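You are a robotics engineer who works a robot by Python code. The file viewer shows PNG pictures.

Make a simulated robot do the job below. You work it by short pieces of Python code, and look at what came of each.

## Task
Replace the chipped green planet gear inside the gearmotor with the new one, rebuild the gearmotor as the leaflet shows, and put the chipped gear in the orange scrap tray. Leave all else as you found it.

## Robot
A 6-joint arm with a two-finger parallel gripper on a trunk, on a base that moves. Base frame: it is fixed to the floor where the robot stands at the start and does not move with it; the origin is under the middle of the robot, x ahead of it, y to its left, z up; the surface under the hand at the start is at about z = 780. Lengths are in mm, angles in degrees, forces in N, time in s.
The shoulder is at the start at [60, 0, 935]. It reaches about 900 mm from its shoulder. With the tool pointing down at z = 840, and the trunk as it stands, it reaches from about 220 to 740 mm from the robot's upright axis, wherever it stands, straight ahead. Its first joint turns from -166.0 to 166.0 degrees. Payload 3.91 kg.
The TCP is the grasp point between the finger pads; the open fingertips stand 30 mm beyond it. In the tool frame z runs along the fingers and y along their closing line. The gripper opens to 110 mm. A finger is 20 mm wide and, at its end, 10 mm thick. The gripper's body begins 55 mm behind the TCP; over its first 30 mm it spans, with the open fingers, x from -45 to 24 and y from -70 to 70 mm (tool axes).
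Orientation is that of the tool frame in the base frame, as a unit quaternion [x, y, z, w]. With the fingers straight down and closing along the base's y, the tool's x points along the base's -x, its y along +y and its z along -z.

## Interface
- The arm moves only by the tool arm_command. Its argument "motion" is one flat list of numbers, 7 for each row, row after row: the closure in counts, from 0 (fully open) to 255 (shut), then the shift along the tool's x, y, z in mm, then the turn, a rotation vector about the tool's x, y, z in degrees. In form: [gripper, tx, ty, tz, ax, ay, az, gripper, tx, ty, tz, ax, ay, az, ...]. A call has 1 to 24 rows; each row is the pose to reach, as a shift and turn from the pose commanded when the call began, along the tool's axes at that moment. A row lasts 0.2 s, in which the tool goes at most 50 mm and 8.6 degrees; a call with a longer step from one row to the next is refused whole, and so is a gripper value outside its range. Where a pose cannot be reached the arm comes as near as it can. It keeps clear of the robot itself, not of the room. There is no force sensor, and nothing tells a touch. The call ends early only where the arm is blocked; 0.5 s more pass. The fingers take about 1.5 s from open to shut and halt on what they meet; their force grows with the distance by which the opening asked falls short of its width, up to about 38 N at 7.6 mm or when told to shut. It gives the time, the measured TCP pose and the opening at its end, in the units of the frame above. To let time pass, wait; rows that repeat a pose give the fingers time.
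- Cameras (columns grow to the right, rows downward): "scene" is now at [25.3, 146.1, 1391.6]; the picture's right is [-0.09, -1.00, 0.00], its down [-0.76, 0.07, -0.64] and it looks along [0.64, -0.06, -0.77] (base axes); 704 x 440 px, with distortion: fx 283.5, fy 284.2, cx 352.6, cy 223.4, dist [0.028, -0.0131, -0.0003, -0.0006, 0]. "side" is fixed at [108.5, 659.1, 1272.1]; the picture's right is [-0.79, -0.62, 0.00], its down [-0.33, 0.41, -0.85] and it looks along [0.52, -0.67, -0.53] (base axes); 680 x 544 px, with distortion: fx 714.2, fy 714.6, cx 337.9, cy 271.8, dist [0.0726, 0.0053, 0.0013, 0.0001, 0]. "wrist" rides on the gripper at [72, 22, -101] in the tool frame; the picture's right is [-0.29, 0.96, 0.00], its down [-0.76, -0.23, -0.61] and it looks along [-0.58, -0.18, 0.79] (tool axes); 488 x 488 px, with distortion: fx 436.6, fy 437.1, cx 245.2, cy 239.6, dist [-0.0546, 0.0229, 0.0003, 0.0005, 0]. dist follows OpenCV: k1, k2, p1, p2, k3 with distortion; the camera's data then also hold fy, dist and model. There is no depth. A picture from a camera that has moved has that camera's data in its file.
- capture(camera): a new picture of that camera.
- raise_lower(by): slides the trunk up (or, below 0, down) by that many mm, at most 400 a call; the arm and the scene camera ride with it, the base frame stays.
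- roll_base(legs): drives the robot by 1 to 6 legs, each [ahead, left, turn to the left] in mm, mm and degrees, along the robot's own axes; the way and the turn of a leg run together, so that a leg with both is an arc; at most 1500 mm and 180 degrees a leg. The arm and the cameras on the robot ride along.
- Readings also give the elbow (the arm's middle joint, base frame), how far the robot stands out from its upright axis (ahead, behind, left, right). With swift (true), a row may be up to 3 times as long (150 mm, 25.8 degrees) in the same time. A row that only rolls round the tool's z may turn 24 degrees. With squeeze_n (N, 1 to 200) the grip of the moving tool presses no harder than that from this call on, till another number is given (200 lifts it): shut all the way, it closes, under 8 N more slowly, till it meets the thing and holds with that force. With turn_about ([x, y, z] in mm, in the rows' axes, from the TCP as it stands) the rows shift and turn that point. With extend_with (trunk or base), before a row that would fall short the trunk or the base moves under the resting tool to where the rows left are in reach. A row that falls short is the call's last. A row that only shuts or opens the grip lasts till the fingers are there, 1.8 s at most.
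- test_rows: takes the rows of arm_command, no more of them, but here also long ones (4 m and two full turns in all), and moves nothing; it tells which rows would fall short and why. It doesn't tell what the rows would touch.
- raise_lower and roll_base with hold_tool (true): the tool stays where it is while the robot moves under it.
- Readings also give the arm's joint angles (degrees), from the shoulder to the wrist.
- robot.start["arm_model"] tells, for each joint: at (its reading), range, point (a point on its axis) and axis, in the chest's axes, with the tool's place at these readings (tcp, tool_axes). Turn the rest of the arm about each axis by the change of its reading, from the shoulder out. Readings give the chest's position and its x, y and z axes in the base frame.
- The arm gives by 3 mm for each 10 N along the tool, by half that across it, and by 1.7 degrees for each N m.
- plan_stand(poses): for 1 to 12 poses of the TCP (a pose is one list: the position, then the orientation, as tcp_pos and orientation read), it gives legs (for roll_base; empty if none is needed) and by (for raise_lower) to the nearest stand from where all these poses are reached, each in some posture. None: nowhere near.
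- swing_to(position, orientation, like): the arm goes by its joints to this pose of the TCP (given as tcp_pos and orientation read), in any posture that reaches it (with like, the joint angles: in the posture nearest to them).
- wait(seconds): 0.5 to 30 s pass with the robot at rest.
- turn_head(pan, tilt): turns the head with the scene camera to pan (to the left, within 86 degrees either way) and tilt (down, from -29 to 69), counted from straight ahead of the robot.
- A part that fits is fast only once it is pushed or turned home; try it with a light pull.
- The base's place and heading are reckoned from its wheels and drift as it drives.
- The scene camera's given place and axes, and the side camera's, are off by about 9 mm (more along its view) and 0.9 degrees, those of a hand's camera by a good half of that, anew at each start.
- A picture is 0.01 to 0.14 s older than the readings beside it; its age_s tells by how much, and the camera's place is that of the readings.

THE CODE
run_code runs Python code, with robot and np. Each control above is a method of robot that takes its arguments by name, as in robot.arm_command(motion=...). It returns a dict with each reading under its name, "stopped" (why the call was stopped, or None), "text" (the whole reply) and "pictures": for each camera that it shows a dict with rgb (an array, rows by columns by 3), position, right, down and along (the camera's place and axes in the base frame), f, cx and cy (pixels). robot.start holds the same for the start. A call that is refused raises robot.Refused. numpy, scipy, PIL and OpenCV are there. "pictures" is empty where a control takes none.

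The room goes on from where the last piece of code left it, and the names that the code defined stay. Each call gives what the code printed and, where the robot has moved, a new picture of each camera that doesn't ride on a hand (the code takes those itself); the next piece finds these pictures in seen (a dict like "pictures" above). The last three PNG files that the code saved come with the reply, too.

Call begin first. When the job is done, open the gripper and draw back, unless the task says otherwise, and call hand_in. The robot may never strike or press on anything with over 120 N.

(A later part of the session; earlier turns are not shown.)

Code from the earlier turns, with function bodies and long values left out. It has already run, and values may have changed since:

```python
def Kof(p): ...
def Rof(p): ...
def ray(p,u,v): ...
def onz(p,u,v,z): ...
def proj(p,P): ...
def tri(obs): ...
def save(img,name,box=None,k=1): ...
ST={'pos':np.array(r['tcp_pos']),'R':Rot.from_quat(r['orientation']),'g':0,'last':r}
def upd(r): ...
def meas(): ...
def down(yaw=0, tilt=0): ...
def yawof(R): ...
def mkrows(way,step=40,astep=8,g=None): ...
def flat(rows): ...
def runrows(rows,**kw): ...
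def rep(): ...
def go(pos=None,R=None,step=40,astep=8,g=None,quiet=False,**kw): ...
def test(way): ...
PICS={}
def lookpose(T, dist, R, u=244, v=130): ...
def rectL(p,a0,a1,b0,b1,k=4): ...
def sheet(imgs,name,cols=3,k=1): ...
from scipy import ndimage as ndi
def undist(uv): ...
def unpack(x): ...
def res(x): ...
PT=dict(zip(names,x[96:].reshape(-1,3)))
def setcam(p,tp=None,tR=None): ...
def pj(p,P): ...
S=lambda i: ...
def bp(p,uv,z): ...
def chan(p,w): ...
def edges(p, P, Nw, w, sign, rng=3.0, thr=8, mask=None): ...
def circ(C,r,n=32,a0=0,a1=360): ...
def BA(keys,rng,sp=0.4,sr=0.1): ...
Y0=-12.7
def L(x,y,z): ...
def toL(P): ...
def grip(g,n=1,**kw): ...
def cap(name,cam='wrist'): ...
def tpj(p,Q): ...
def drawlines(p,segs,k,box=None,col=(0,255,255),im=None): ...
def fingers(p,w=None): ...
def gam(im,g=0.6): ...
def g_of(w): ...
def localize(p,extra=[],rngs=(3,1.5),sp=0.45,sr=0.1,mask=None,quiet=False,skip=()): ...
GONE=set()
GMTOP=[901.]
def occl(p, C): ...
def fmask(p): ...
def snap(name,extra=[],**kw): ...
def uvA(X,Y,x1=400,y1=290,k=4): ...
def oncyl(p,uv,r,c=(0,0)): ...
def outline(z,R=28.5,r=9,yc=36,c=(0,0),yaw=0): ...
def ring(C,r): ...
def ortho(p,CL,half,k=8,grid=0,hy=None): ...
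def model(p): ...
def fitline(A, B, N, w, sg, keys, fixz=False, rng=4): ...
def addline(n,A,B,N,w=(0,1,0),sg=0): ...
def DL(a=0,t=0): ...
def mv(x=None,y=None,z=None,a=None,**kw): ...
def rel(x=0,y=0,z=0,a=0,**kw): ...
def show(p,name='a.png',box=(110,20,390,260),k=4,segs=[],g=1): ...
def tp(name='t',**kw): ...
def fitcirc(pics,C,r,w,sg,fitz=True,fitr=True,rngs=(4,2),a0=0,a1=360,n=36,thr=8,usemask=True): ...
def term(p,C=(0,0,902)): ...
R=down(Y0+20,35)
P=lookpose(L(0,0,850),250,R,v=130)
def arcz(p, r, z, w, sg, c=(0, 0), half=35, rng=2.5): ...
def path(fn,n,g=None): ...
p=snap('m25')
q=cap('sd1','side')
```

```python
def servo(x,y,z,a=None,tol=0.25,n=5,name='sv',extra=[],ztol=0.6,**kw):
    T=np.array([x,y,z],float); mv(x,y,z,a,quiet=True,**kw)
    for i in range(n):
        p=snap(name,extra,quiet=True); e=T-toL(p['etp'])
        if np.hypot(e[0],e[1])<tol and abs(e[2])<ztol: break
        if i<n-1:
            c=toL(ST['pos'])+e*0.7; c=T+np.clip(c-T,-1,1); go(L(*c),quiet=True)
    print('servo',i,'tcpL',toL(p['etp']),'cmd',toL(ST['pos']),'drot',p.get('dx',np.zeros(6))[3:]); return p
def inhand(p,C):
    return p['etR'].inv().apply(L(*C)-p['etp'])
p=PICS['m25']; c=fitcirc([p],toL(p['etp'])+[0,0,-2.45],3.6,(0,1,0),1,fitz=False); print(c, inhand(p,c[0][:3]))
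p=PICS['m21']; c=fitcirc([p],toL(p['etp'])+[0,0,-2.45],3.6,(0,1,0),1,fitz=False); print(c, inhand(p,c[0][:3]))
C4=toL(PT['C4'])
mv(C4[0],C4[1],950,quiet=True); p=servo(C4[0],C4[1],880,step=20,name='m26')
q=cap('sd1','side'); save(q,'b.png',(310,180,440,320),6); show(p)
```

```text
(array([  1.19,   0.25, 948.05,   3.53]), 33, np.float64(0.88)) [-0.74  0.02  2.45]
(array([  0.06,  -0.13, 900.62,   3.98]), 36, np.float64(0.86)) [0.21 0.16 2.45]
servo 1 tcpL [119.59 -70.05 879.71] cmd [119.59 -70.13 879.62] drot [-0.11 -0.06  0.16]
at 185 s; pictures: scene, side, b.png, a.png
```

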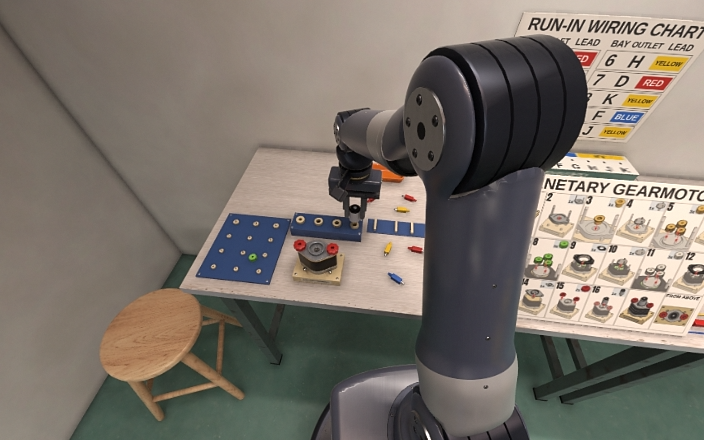

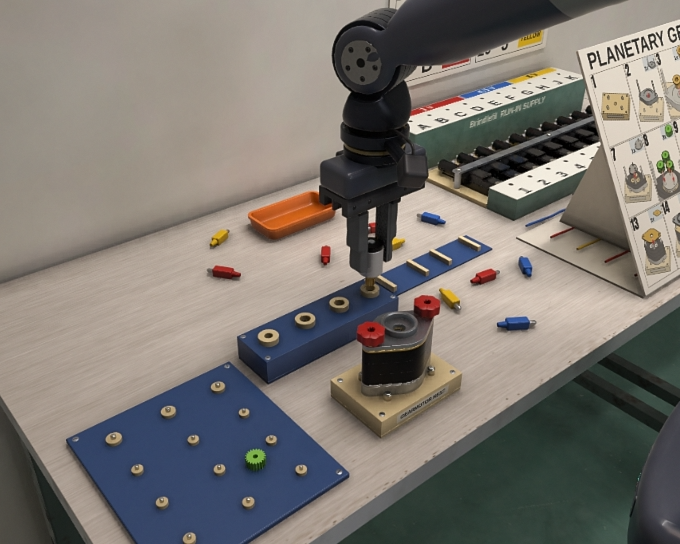

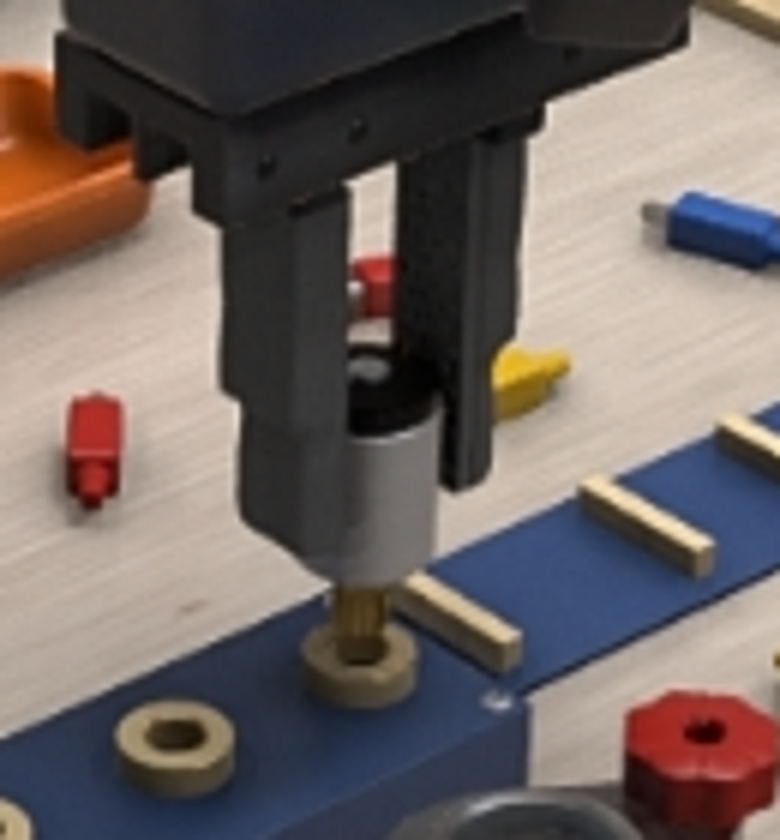

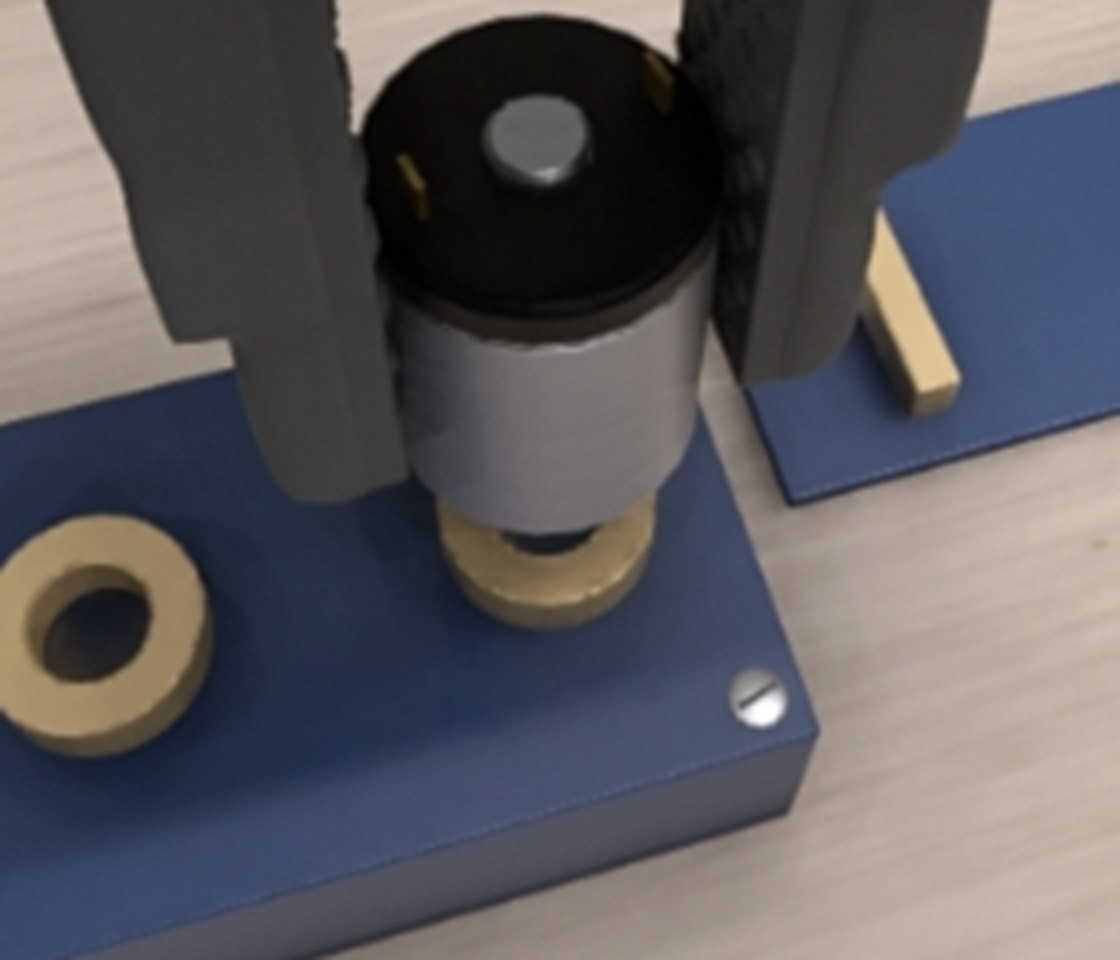

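```python
p=PICS['m26']; t=toL(p['etp']); c=fitcirc([p],t+[0,0,-42.5],13.5,(1,0,-1),0,fitz=False,fitr=False,a0=120,a1=215); print(c,inhand(p,c[0][:3]))
GONE.add('C4')
for z in (872,866,860,857.5):
    mv(z=z,step=2,quiet=True); p=snap('m27')
show(p)
```

```text
(array([120.24, -70.01, 837.21,  13.5 ]), 22, np.float64(0.97)) [-0.59  0.1  42.5 ]
loc: tcpL [120.3  -69.51 872.39] dL [0.71 0.62 0.39] drot [-0.1  -0.11  0.15] sd [0.12 0.07 0.12] rms 0.49 97 C3 K4 r 
loc: tcpL [120.37 -69.96 866.01] dL [0.77 0.16 0.01] drot [-0.1  -0.1   0.16] sd [0.11 0.07 0.12] rms 0.55 95 C3 K4 r 
loc: tcpL [119.92 -70.03 860.09] dL [0.33 0.1  0.09] drot [-0.11 -0.09  0.16] sd [0.1  0.06 0.12] rms 0.60 92 C3 K4 r 
loc: tcpL [119.87 -69.82 857.73] dL [0.27 0.31 0.23] drot [-0.09 -0.08  0.14] sd [0.1  0.06 0.11] rms 0.58 90 C3 K4 r
at 191 s; pictures: scene, side, a.png
```

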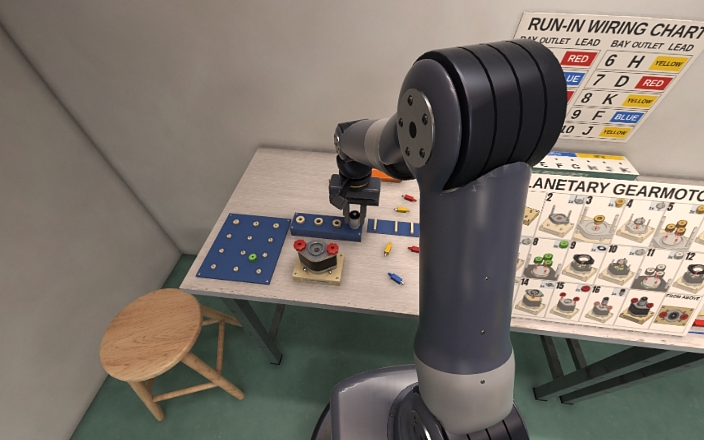

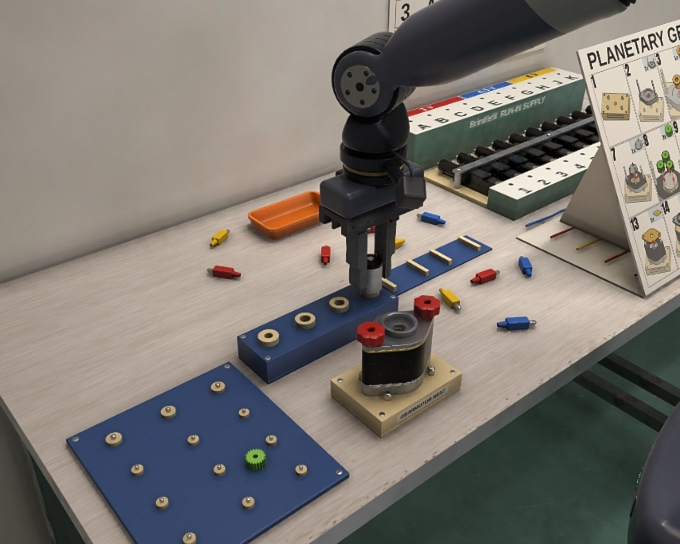

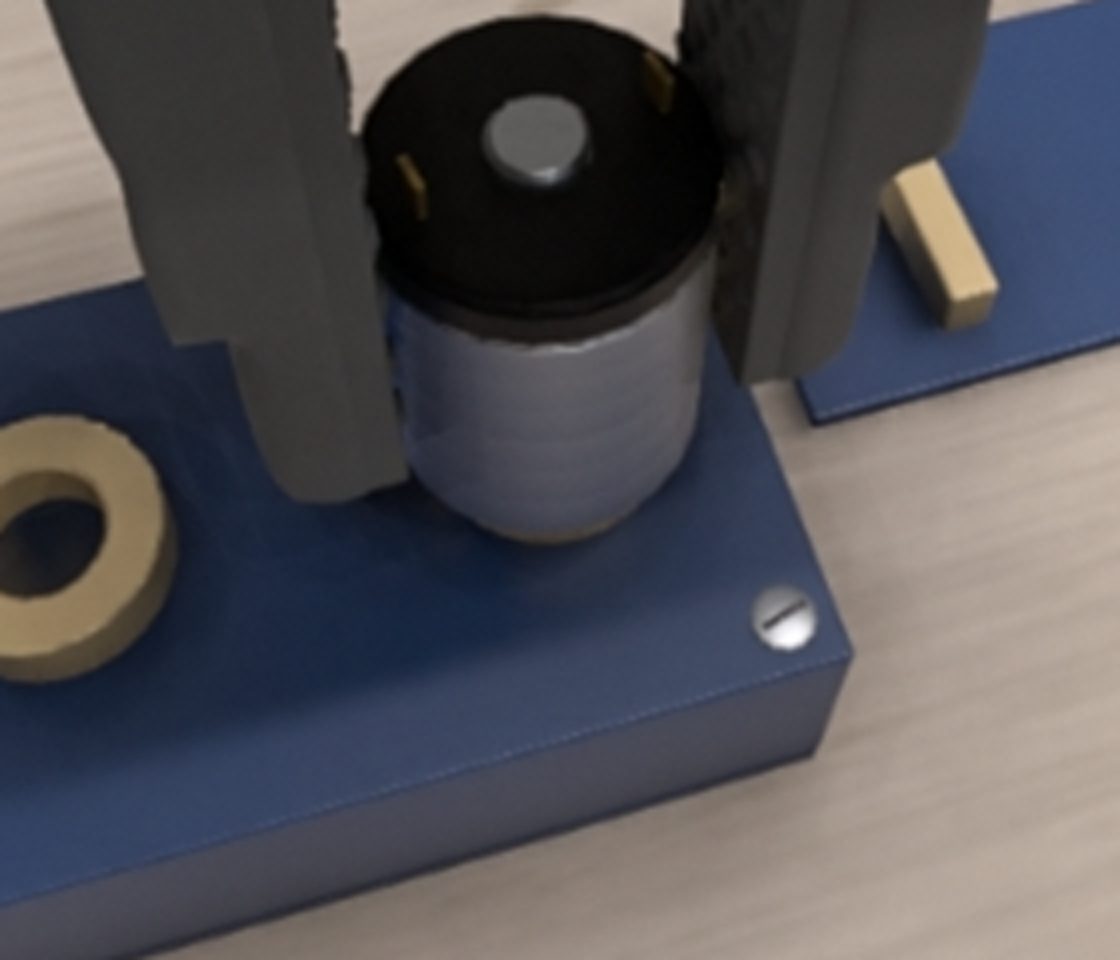

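```python
mv(z=856.5,step=1,quiet=True); p=snap('m28')
grip(g_of(42)); p=snap('m29'); mv(z=930,step=20,quiet=True); grip(g_of(70))
mv(-15,0,935,0,quiet=True); p1=snap('n0')
mv(0,-10,935,90,quiet=True); p2=snap('n1')
mv(10,0,935,165,quiet=True); p3=snap('n2')
for y in (36,-36): print(fitcirc([p1,p2,p3],(0,y,875.5),3.9,(1,0,0),-1,rngs=(3,1.5)))
sheet([ortho(p,(0,0,875.5),25,10,5,55) for p in (p1,p2,p3)],'a.png',1)
```

```text
loc: tcpL [119.89 -69.8  857.66] dL [0.3  0.33 1.16] drot [-0.11 -0.08  0.14] sd [0.1  0.06 0.11] rms 0.57 90 C3 K4 r 
loc: tcpL [120.03 -69.64 856.6 ] dL [0.44 0.48 0.1 ] drot [-0.1  -0.06  0.14] sd [0.1  0.06 0.11] rms 0.63 77 C3 K4 r 
loc: tcpL [-14.44   0.26 935.16] dL [0.56 0.26 0.16] drot [-0.07 -0.04  0.25] sd [0.14 0.13 0.17] rms 0.35 177 C2 C3 K4 N2 N4 n-x n+y n-y r 
loc: tcpL [  0.34  -9.68 935.02] dL [0.34 0.32 0.02] drot [ 0.06 -0.03  0.03] sd [0.12 0.1  0.1 ] rms 0.41 244 B4 C2 C3 N3 P02 P12 P22 P32 n-x n+x n-y 
loc: tcpL [  9.81   0.22 934.77] dL [-0.19  0.22 -0.23] drot [-0.08  0.03  0.16] sd [0.2  0.14 0.22] rms 0.38 102 G N1 P22 P31 n+x n+y n-y 
(array([  0.46,  36.09, 876.05,   3.84]), 70, np.float64(0.9))
(array([ -0.4 , -36.19, 875.19,   3.66]), 81, np.float64(1.08))
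at 203 s; pictures: scene, side, a.png
```

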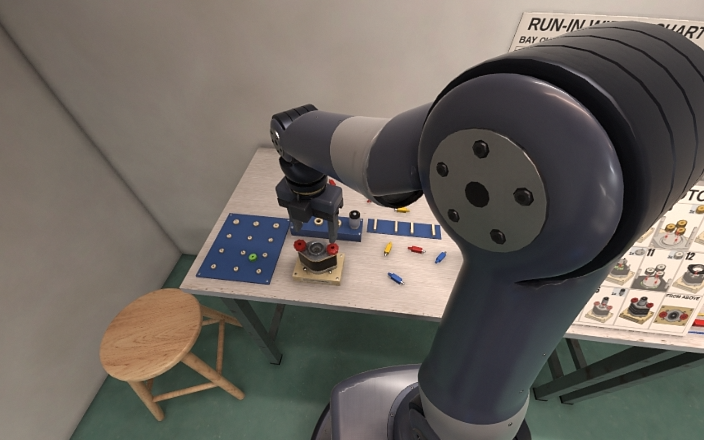

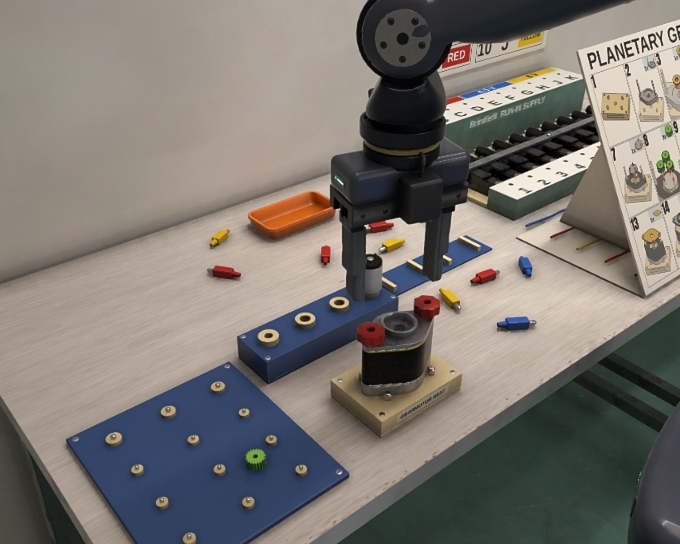

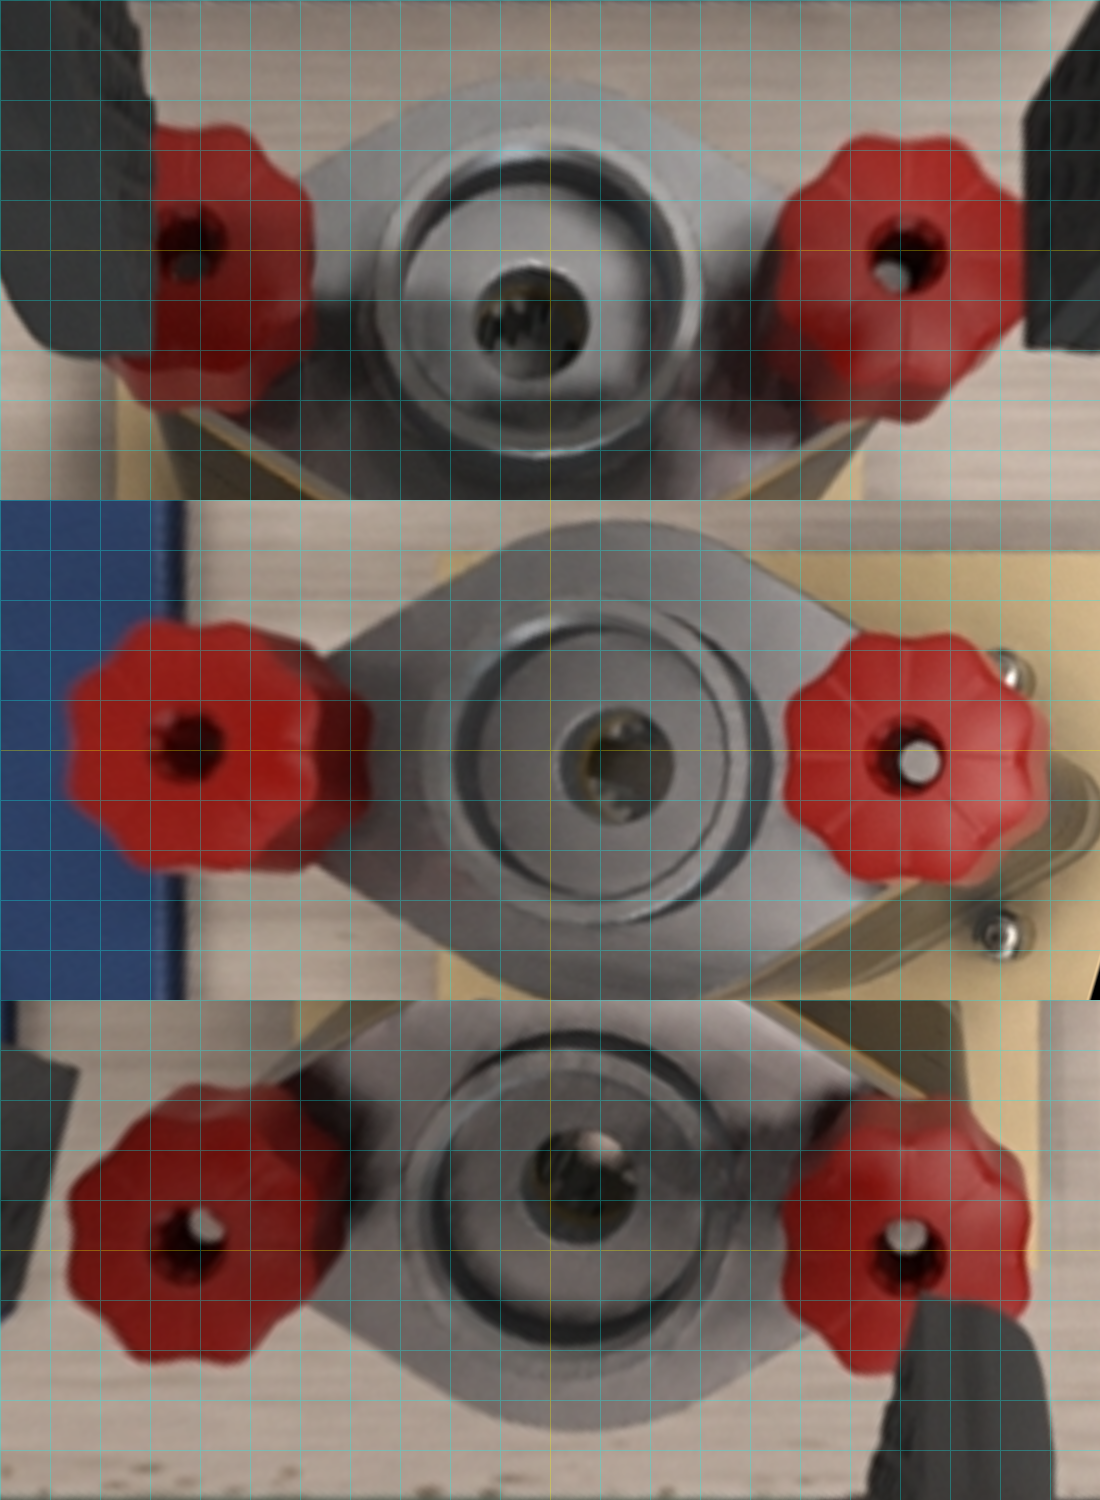

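```python
NL=np.array([0.55,36.1]); NR=np.array([-0.6,-36.1])
mv(0,20,935,40,quiet=True); grip(g_of(33)); mv(*NL,925,-90,quiet=True)
p=servo(*NL,897.7,step=8,name='n3')
print(grip(255,squeeze_n=38)); p=snap('n4')
rel(a=20,astep=2,quiet=True); p=snap('n5'); print(p['w'])
rel(a=25,astep=2,quiet=True); p=snap('n6'); print(p['w'])
sheet([ortho(PICS[k],(*NL,875.5),25,10,5) for k in ('n4','n5','n6')],'a.png',3)
```

```text
servo 1 tcpL [  0.52  36.08 897.76] cmd [  0.15  35.97 897.4 ] drot [-0.06 -0.06 -0.05]
24.6
loc: tcpL [  0.62  36.17 897.84] dL [0.46 0.2  0.45] drot [ 0.   -0.04 -0.05] sd [0.16 0.12 0.2 ] rms 0.38 68 K4 N1 N2 n-x n+x n+y 
loc: tcpL [  0.33  36.09 897.82] dL [0.18 0.12 0.42] drot [0.03 0.02 0.07] sd [0.15 0.13 0.17] rms 0.40 99 C3 N1 N2 n-x n+x n+y 
24.6
loc: tcpL [ -0.26  36.03 897.93] dL [-0.41  0.06  0.53] drot [-0.02 -0.01 -0.27] sd [0.13 0.14 0.14] rms 0.39 120 C2 N1 N2 N4 n-x n+y 
24.6
at 222 s; pictures: scene, side, a.png
```

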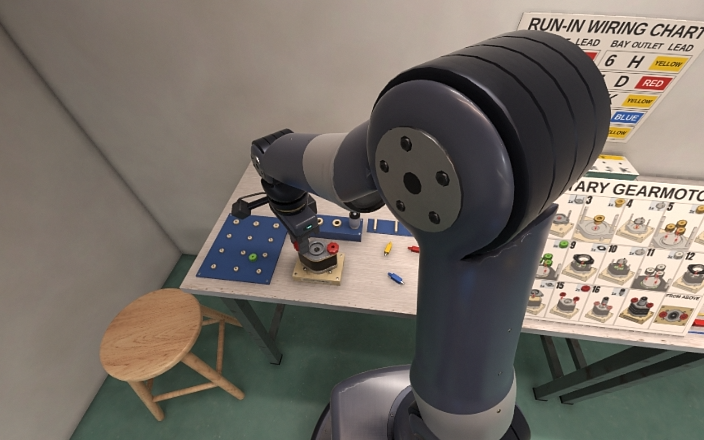

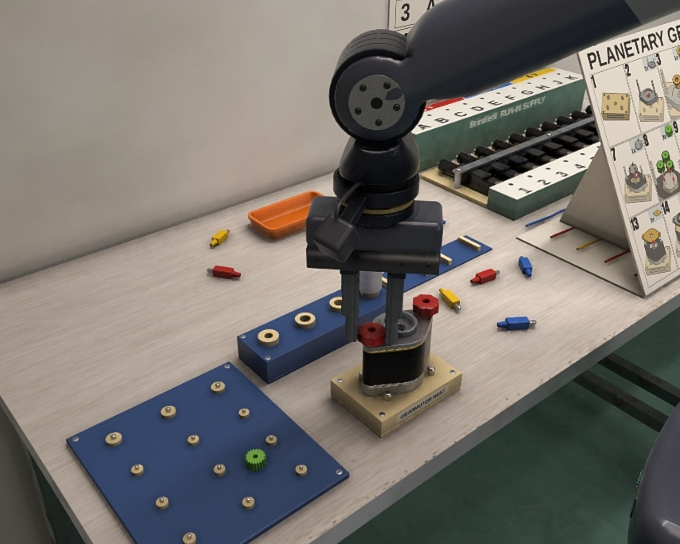

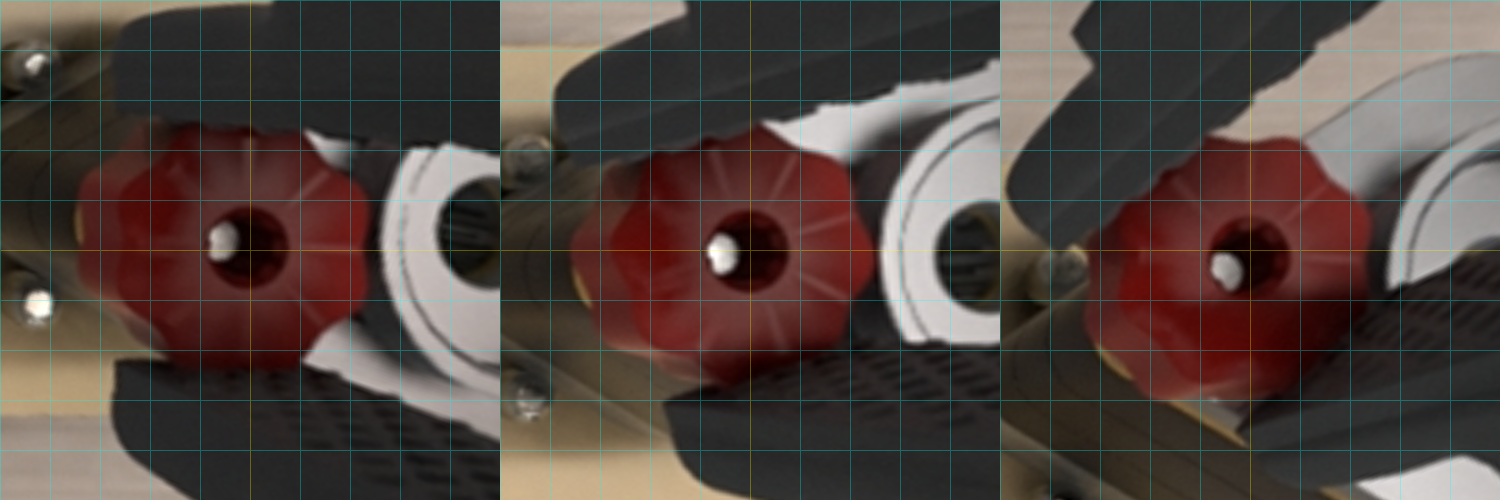

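```python
ks=[]
for a in (0,45,90,135,180):
    rel(a=45,astep=6,quiet=True); p=snap('n7_%d'%a); print(a,p['w']); ks.append('n7_%d'%a)
sheet([ortho(PICS[k],(*NL,875.5),25,7,5) for k in ks],'a.png',5)
```

```text
loc: tcpL [ -0.8   35.76 898.79] dL [-0.96 -0.21  1.39] drot [-0.05  0.25  0.05] sd [0.08 0.14 0.17] rms 0.42 147 B3 K2 N2 N4 P02 P12 P22 n-x n+y n-y 
0 24.8
loc: tcpL [ -0.02  35.37 899.1 ] dL [-0.18 -0.6   1.71] drot [0.   0.11 0.04] sd [0.12 0.09 0.09] rms 0.46 182 B4 C3 G K2 N2 P21 P22 P32 n-x n+y 
45 24.8
loc: tcpL [  0.48  35.6  898.96] dL [ 0.33 -0.37  1.56] drot [-0.09 -0.05  0.13] sd [0.16 0.15 0.15] rms 0.48 116 B3 C1 K1 K2 P22 n-x n+y 
90 24.8
loc: tcpL [  0.99  35.85 898.8 ] dL [ 0.84 -0.12  1.4 ] drot [ 0.06 -0.18 -0.21] sd [0.14 0.11 0.25] rms 0.49 87 B4 K2 N1 P10 P12 n+x n+y 
135 24.8
loc: tcpL [  1.01  36.77 899.17] dL [0.85 0.8  1.77] drot [ 0.13 -0.08  0.1 ] sd [0.16 0.14 0.17] rms 0.46 67 B4 N1 P32 n+x n+y n-y 
180 24.8
at 234 s; pictures: scene, side, a.png
```

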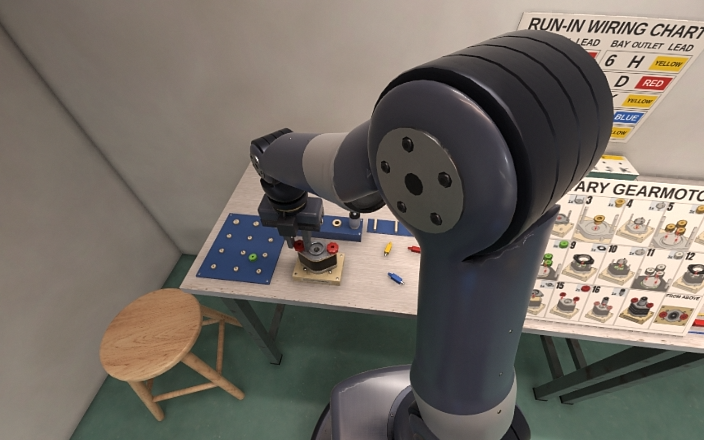

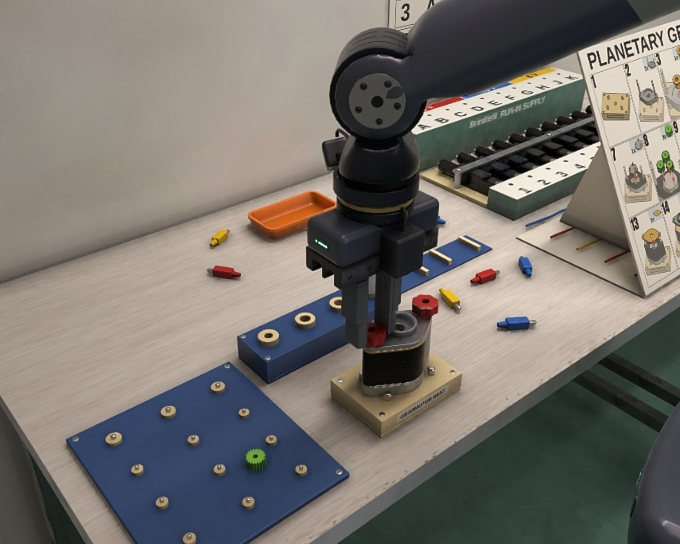

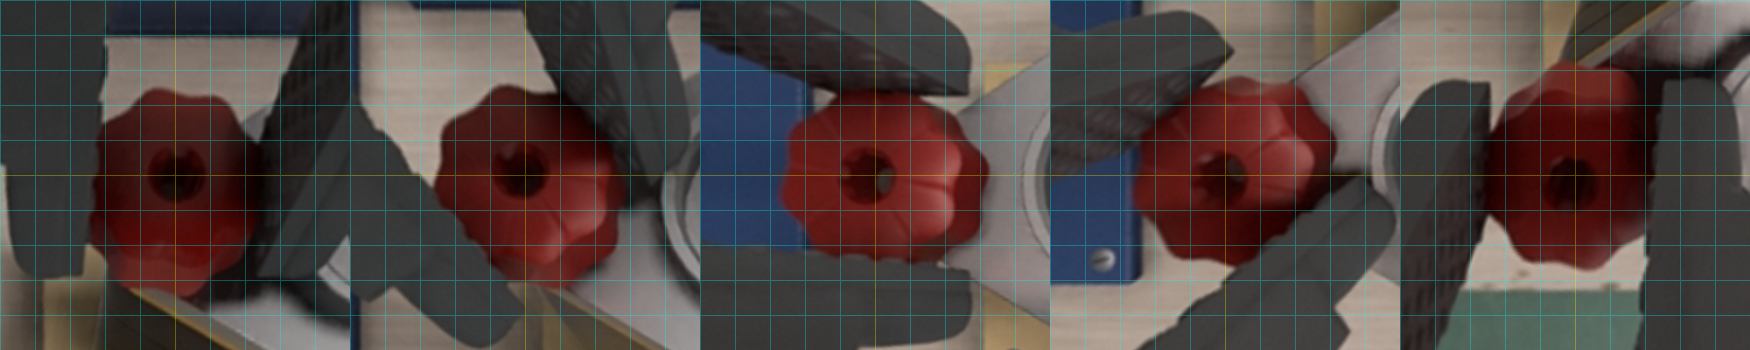

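```python
rel(z=3,step=1,quiet=True); p=snap('n8')
rel(z=1.5,step=1,quiet=True); p=snap('n9')
sheet([show(PICS[k],None,k=3) for k in ('n7_180','n9')],'a.png',2)
```

```text
loc: tcpL [  0.91  36.83 899.79] dL [ 0.76  0.86 -0.6 ] drot [ 0.04 -0.21  0.16] sd [0.15 0.11 0.13] rms 0.46 124 B4 G N1 P22 P31 P32 n+x n+y n-y 
loc: tcpL [  0.97  36.67 901.03] dL [ 0.82  0.7  -0.87] drot [ 0.01 -0.22  0.16] sd [0.15 0.11 0.24] rms 0.49 119 B4 G N1 P22 P31 P32 n+x n+y
at 236 s; pictures: scene, side, a.png
```

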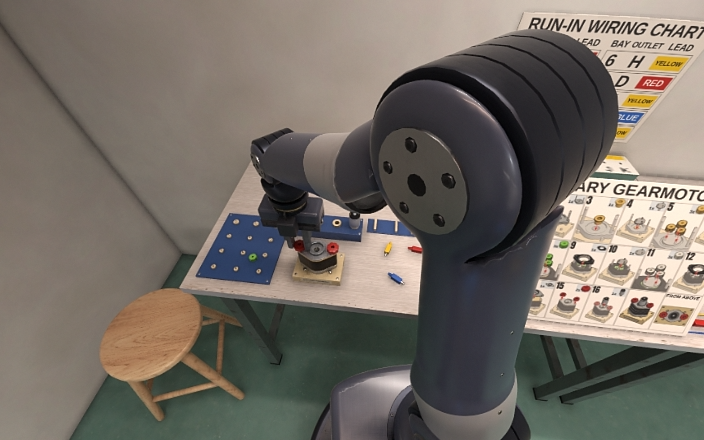

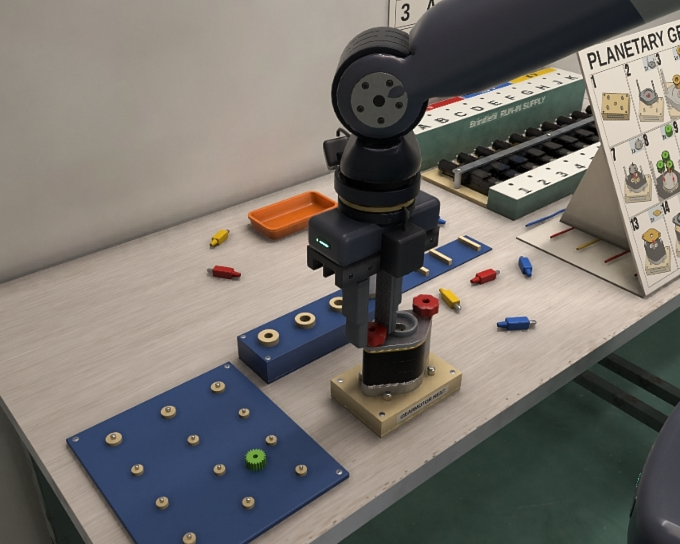

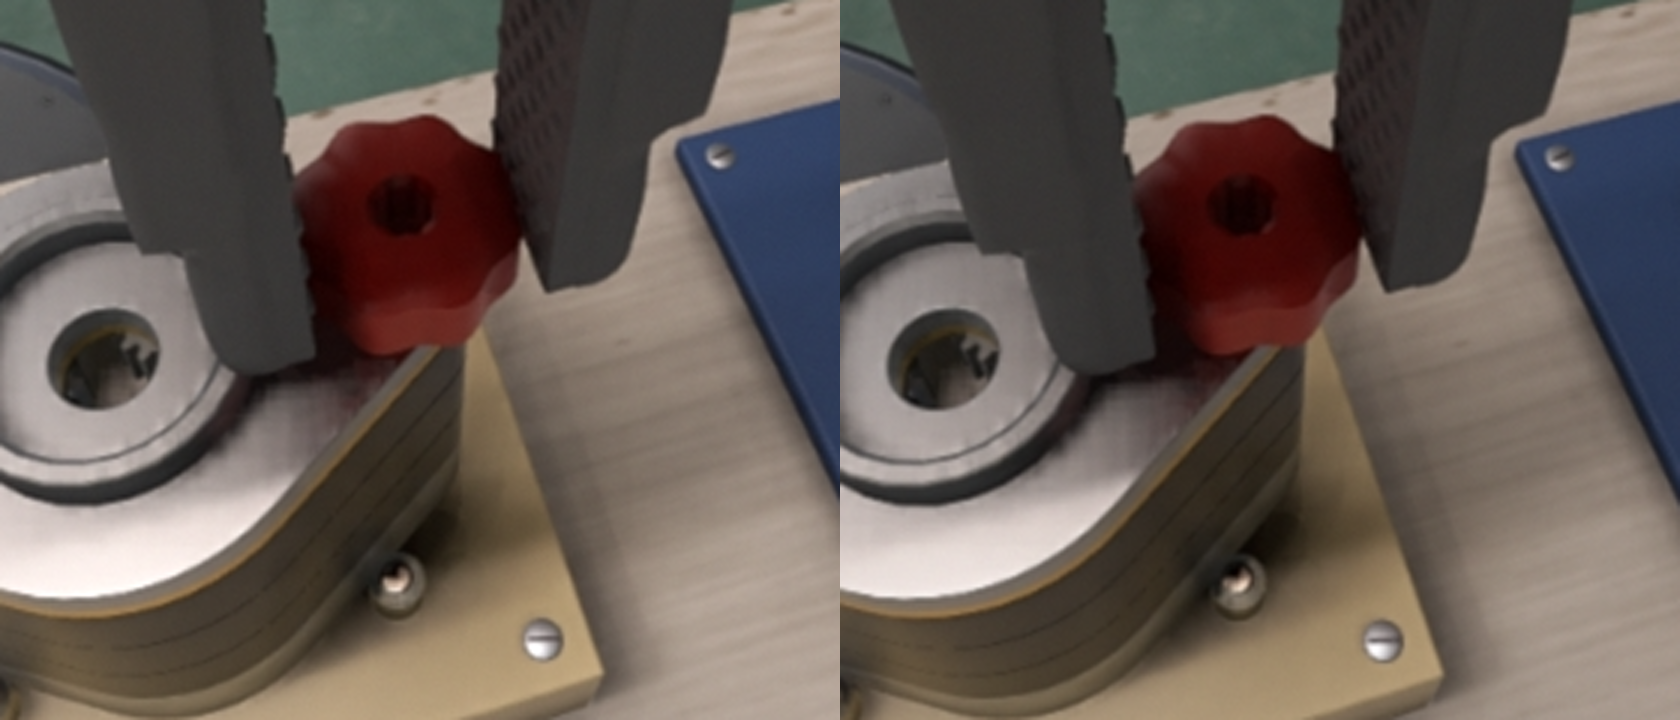

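```python
rel(z=-3.6,step=1,quiet=True); grip(g_of(33))
def lobes(p,C,z):
    # angle of the nut's flats (deg, mod 45) from the far silhouette; also centre
    o=toL(p['position']); a0=np.degrees(np.arctan2(C[1]-o[1],C[0]-o[0]))
    an=np.arange(a0-50,a0+50,1.5); rr=np.arange(10,15,0.05)
    P=np.array([[L(C[0]+r_*np.cos(np.radians(a)),C[1]+r_*np.sin(np.radians(a)),z) for r_ in rr] for a in an])
    uv=pj(p,P); im=p['rgb'].astype(float); ch=(im[...,0]-im[...,1])/(im.sum(2)+30)
    v=ndi.map_coordinates(ndi.gaussian_filter(ch,0.5),[uv[...,1],uv[...,0]],order=1)
    th=0.5*(v[:,:8].mean(1)+v[:,-8:].mean(1)); re=rr[0]+0.05*(v>th[:,None]).sum(1)
    A=np.radians(an); M=np.c_[np.ones(len(A)),np.cos(A-np.radians(a0)),np.sin(A-np.radians(a0)),np.cos(8*A),np.sin(8*A)]
    co=np.linalg.lstsq(M,re,rcond=None)[0]
    lobe=np.degrees(np.arctan2(co[4],co[3]))/8
    return (lobe+22.5+22.5)%45-22.5, np.hypot(co[3],co[4])
pa=snap('n10'); mv(a=90,quiet=True); pb=snap('n11'); mv(a=0,quiet=True); pc=snap('n12'); mv(a=-90,quiet=True); pd=snap('n13')
c=fitcirc([pa,pb,pc,pd],(*NL,876.5),3.9,(1,0,0),-1,rngs=(3,1.5)); print(c)
print([lobes(p,c[0][:2],c[0][2]) for p in (pa,pb,pc,pd)])
print([lobes(PICS[k],NL,875.5) for k in ('n3','n4','n5','n6','n7_0','n7_45','n7_90','n7_135','n7_180')])
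sheet([gam(ortho(p,(*NL,876.5),20,10,5)) for p in (pa,pb,pc,pd)],'a.png',4)
```

```text
loc: tcpL [  0.34  36.6  899.19] dL [0.18 0.63 0.89] drot [0.05 0.03 0.17] sd [0.15 0.14 0.16] rms 0.44 103 B4 G N1 P22 P32 n+x n+y n-y 
loc: tcpL [  0.57  35.87 898.11] dL [ 0.42 -0.1  -0.19] drot [-0.01  0.07 -0.05] sd [0.15 0.14 0.14] rms 0.48 128 B3 C1 G K1 K2 P22 n-x n+y 
loc: tcpL [  0.15  36.52 898.22] dL [-0.    0.55 -0.08] drot [ 0.05 -0.01  0.02] sd [0.44 0.2  0.36] rms 0.37 14 n+y n-y 
loc: tcpL [ -0.49  35.97 898.23] dL [-0.64 -0.   -0.06] drot [ 0.02  0.05 -0.05] sd [0.21 0.44 0.45] rms 0.45 12 n+x 
(array([ -0.26,  36.03, 877.18,   3.68]), 53, np.float64(0.98))
[(np.float64(-10.838451548129768), np.float64(0.5292428980524344)), (np.float64(-6.9496212977070115), np.float64(0.5549984534266786)), (np.float64(-21.559309656753285), np.float64(0.5593935901987647)), (np.float64(-5.43017403279589), np.float64(0.3805348042688008))]
[(np.float64(-1.5870445818070635), np.float64(0.5738403292721654)), (np.float64(-1.0886414917873566), np.float64(0.5693456813680018)), (np.float64(17.972244708869397), np.float64(0.5798676962638888)), (np.float64(-4.832385901764468), np.float64(0.5559545599155401)), (np.float64(-9.747721747002544), np.float64(0.6391761581758627)), (np.float64(-7.626865184257085), np.float64(0.6514913769523705)), (np.float64(-6.83676432502925), np.float64(0.6035776278291822)), (np.float64(-7.311719572053278), np.float64(0.6604157112647618)), (np.float64(-9.10397187224676), np.float64(0.5439331145225511))]
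at 249 s; pictures: scene, side, a.png
```

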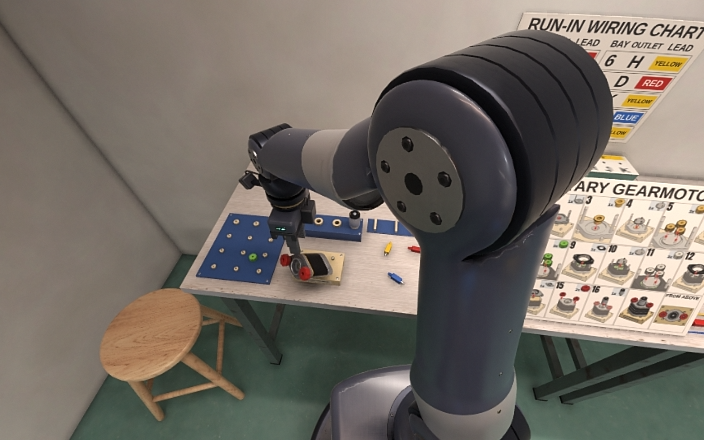

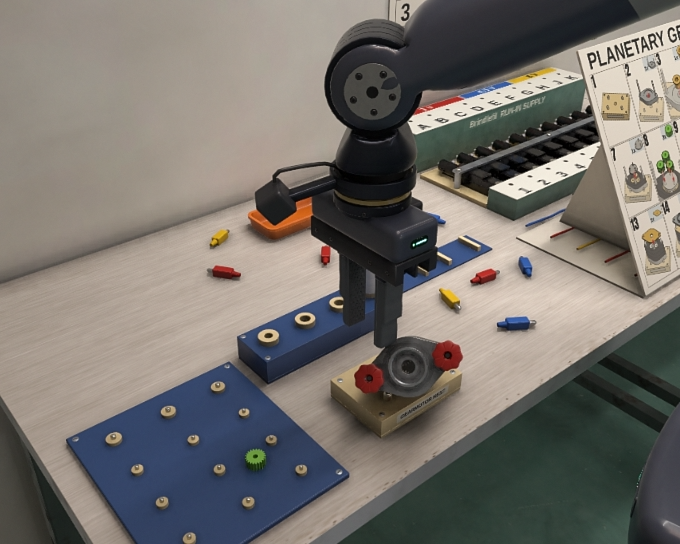

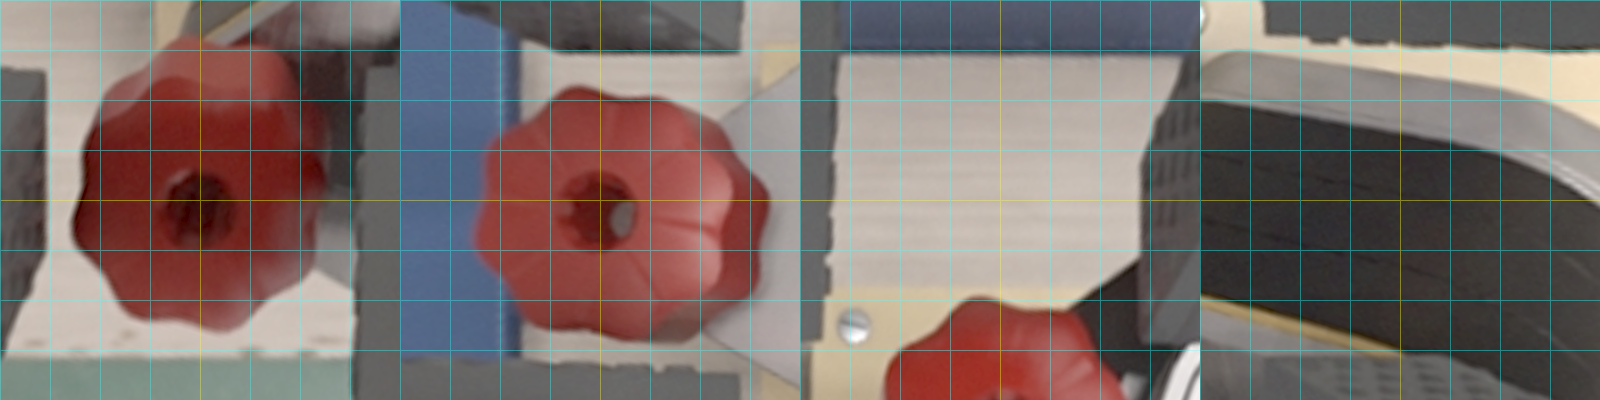

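```python
upd(robot.wait(seconds=1)); p=cap('k0'); q=cap('k0s','side'); q2=cap('k0c','scene')
save(q,'a.png',(300,270,500,450),6); save(q2,'b.png',(260,200,370,300),9)
sheet([gam(PICS[k]['rgb'][:330][::-1,::-1]) for k in ('n10','n11','n12','k0')],'c.png',2,1.7)
```

```text
at 250 s; pictures: scene, side, a.png, b.png, c.png
```

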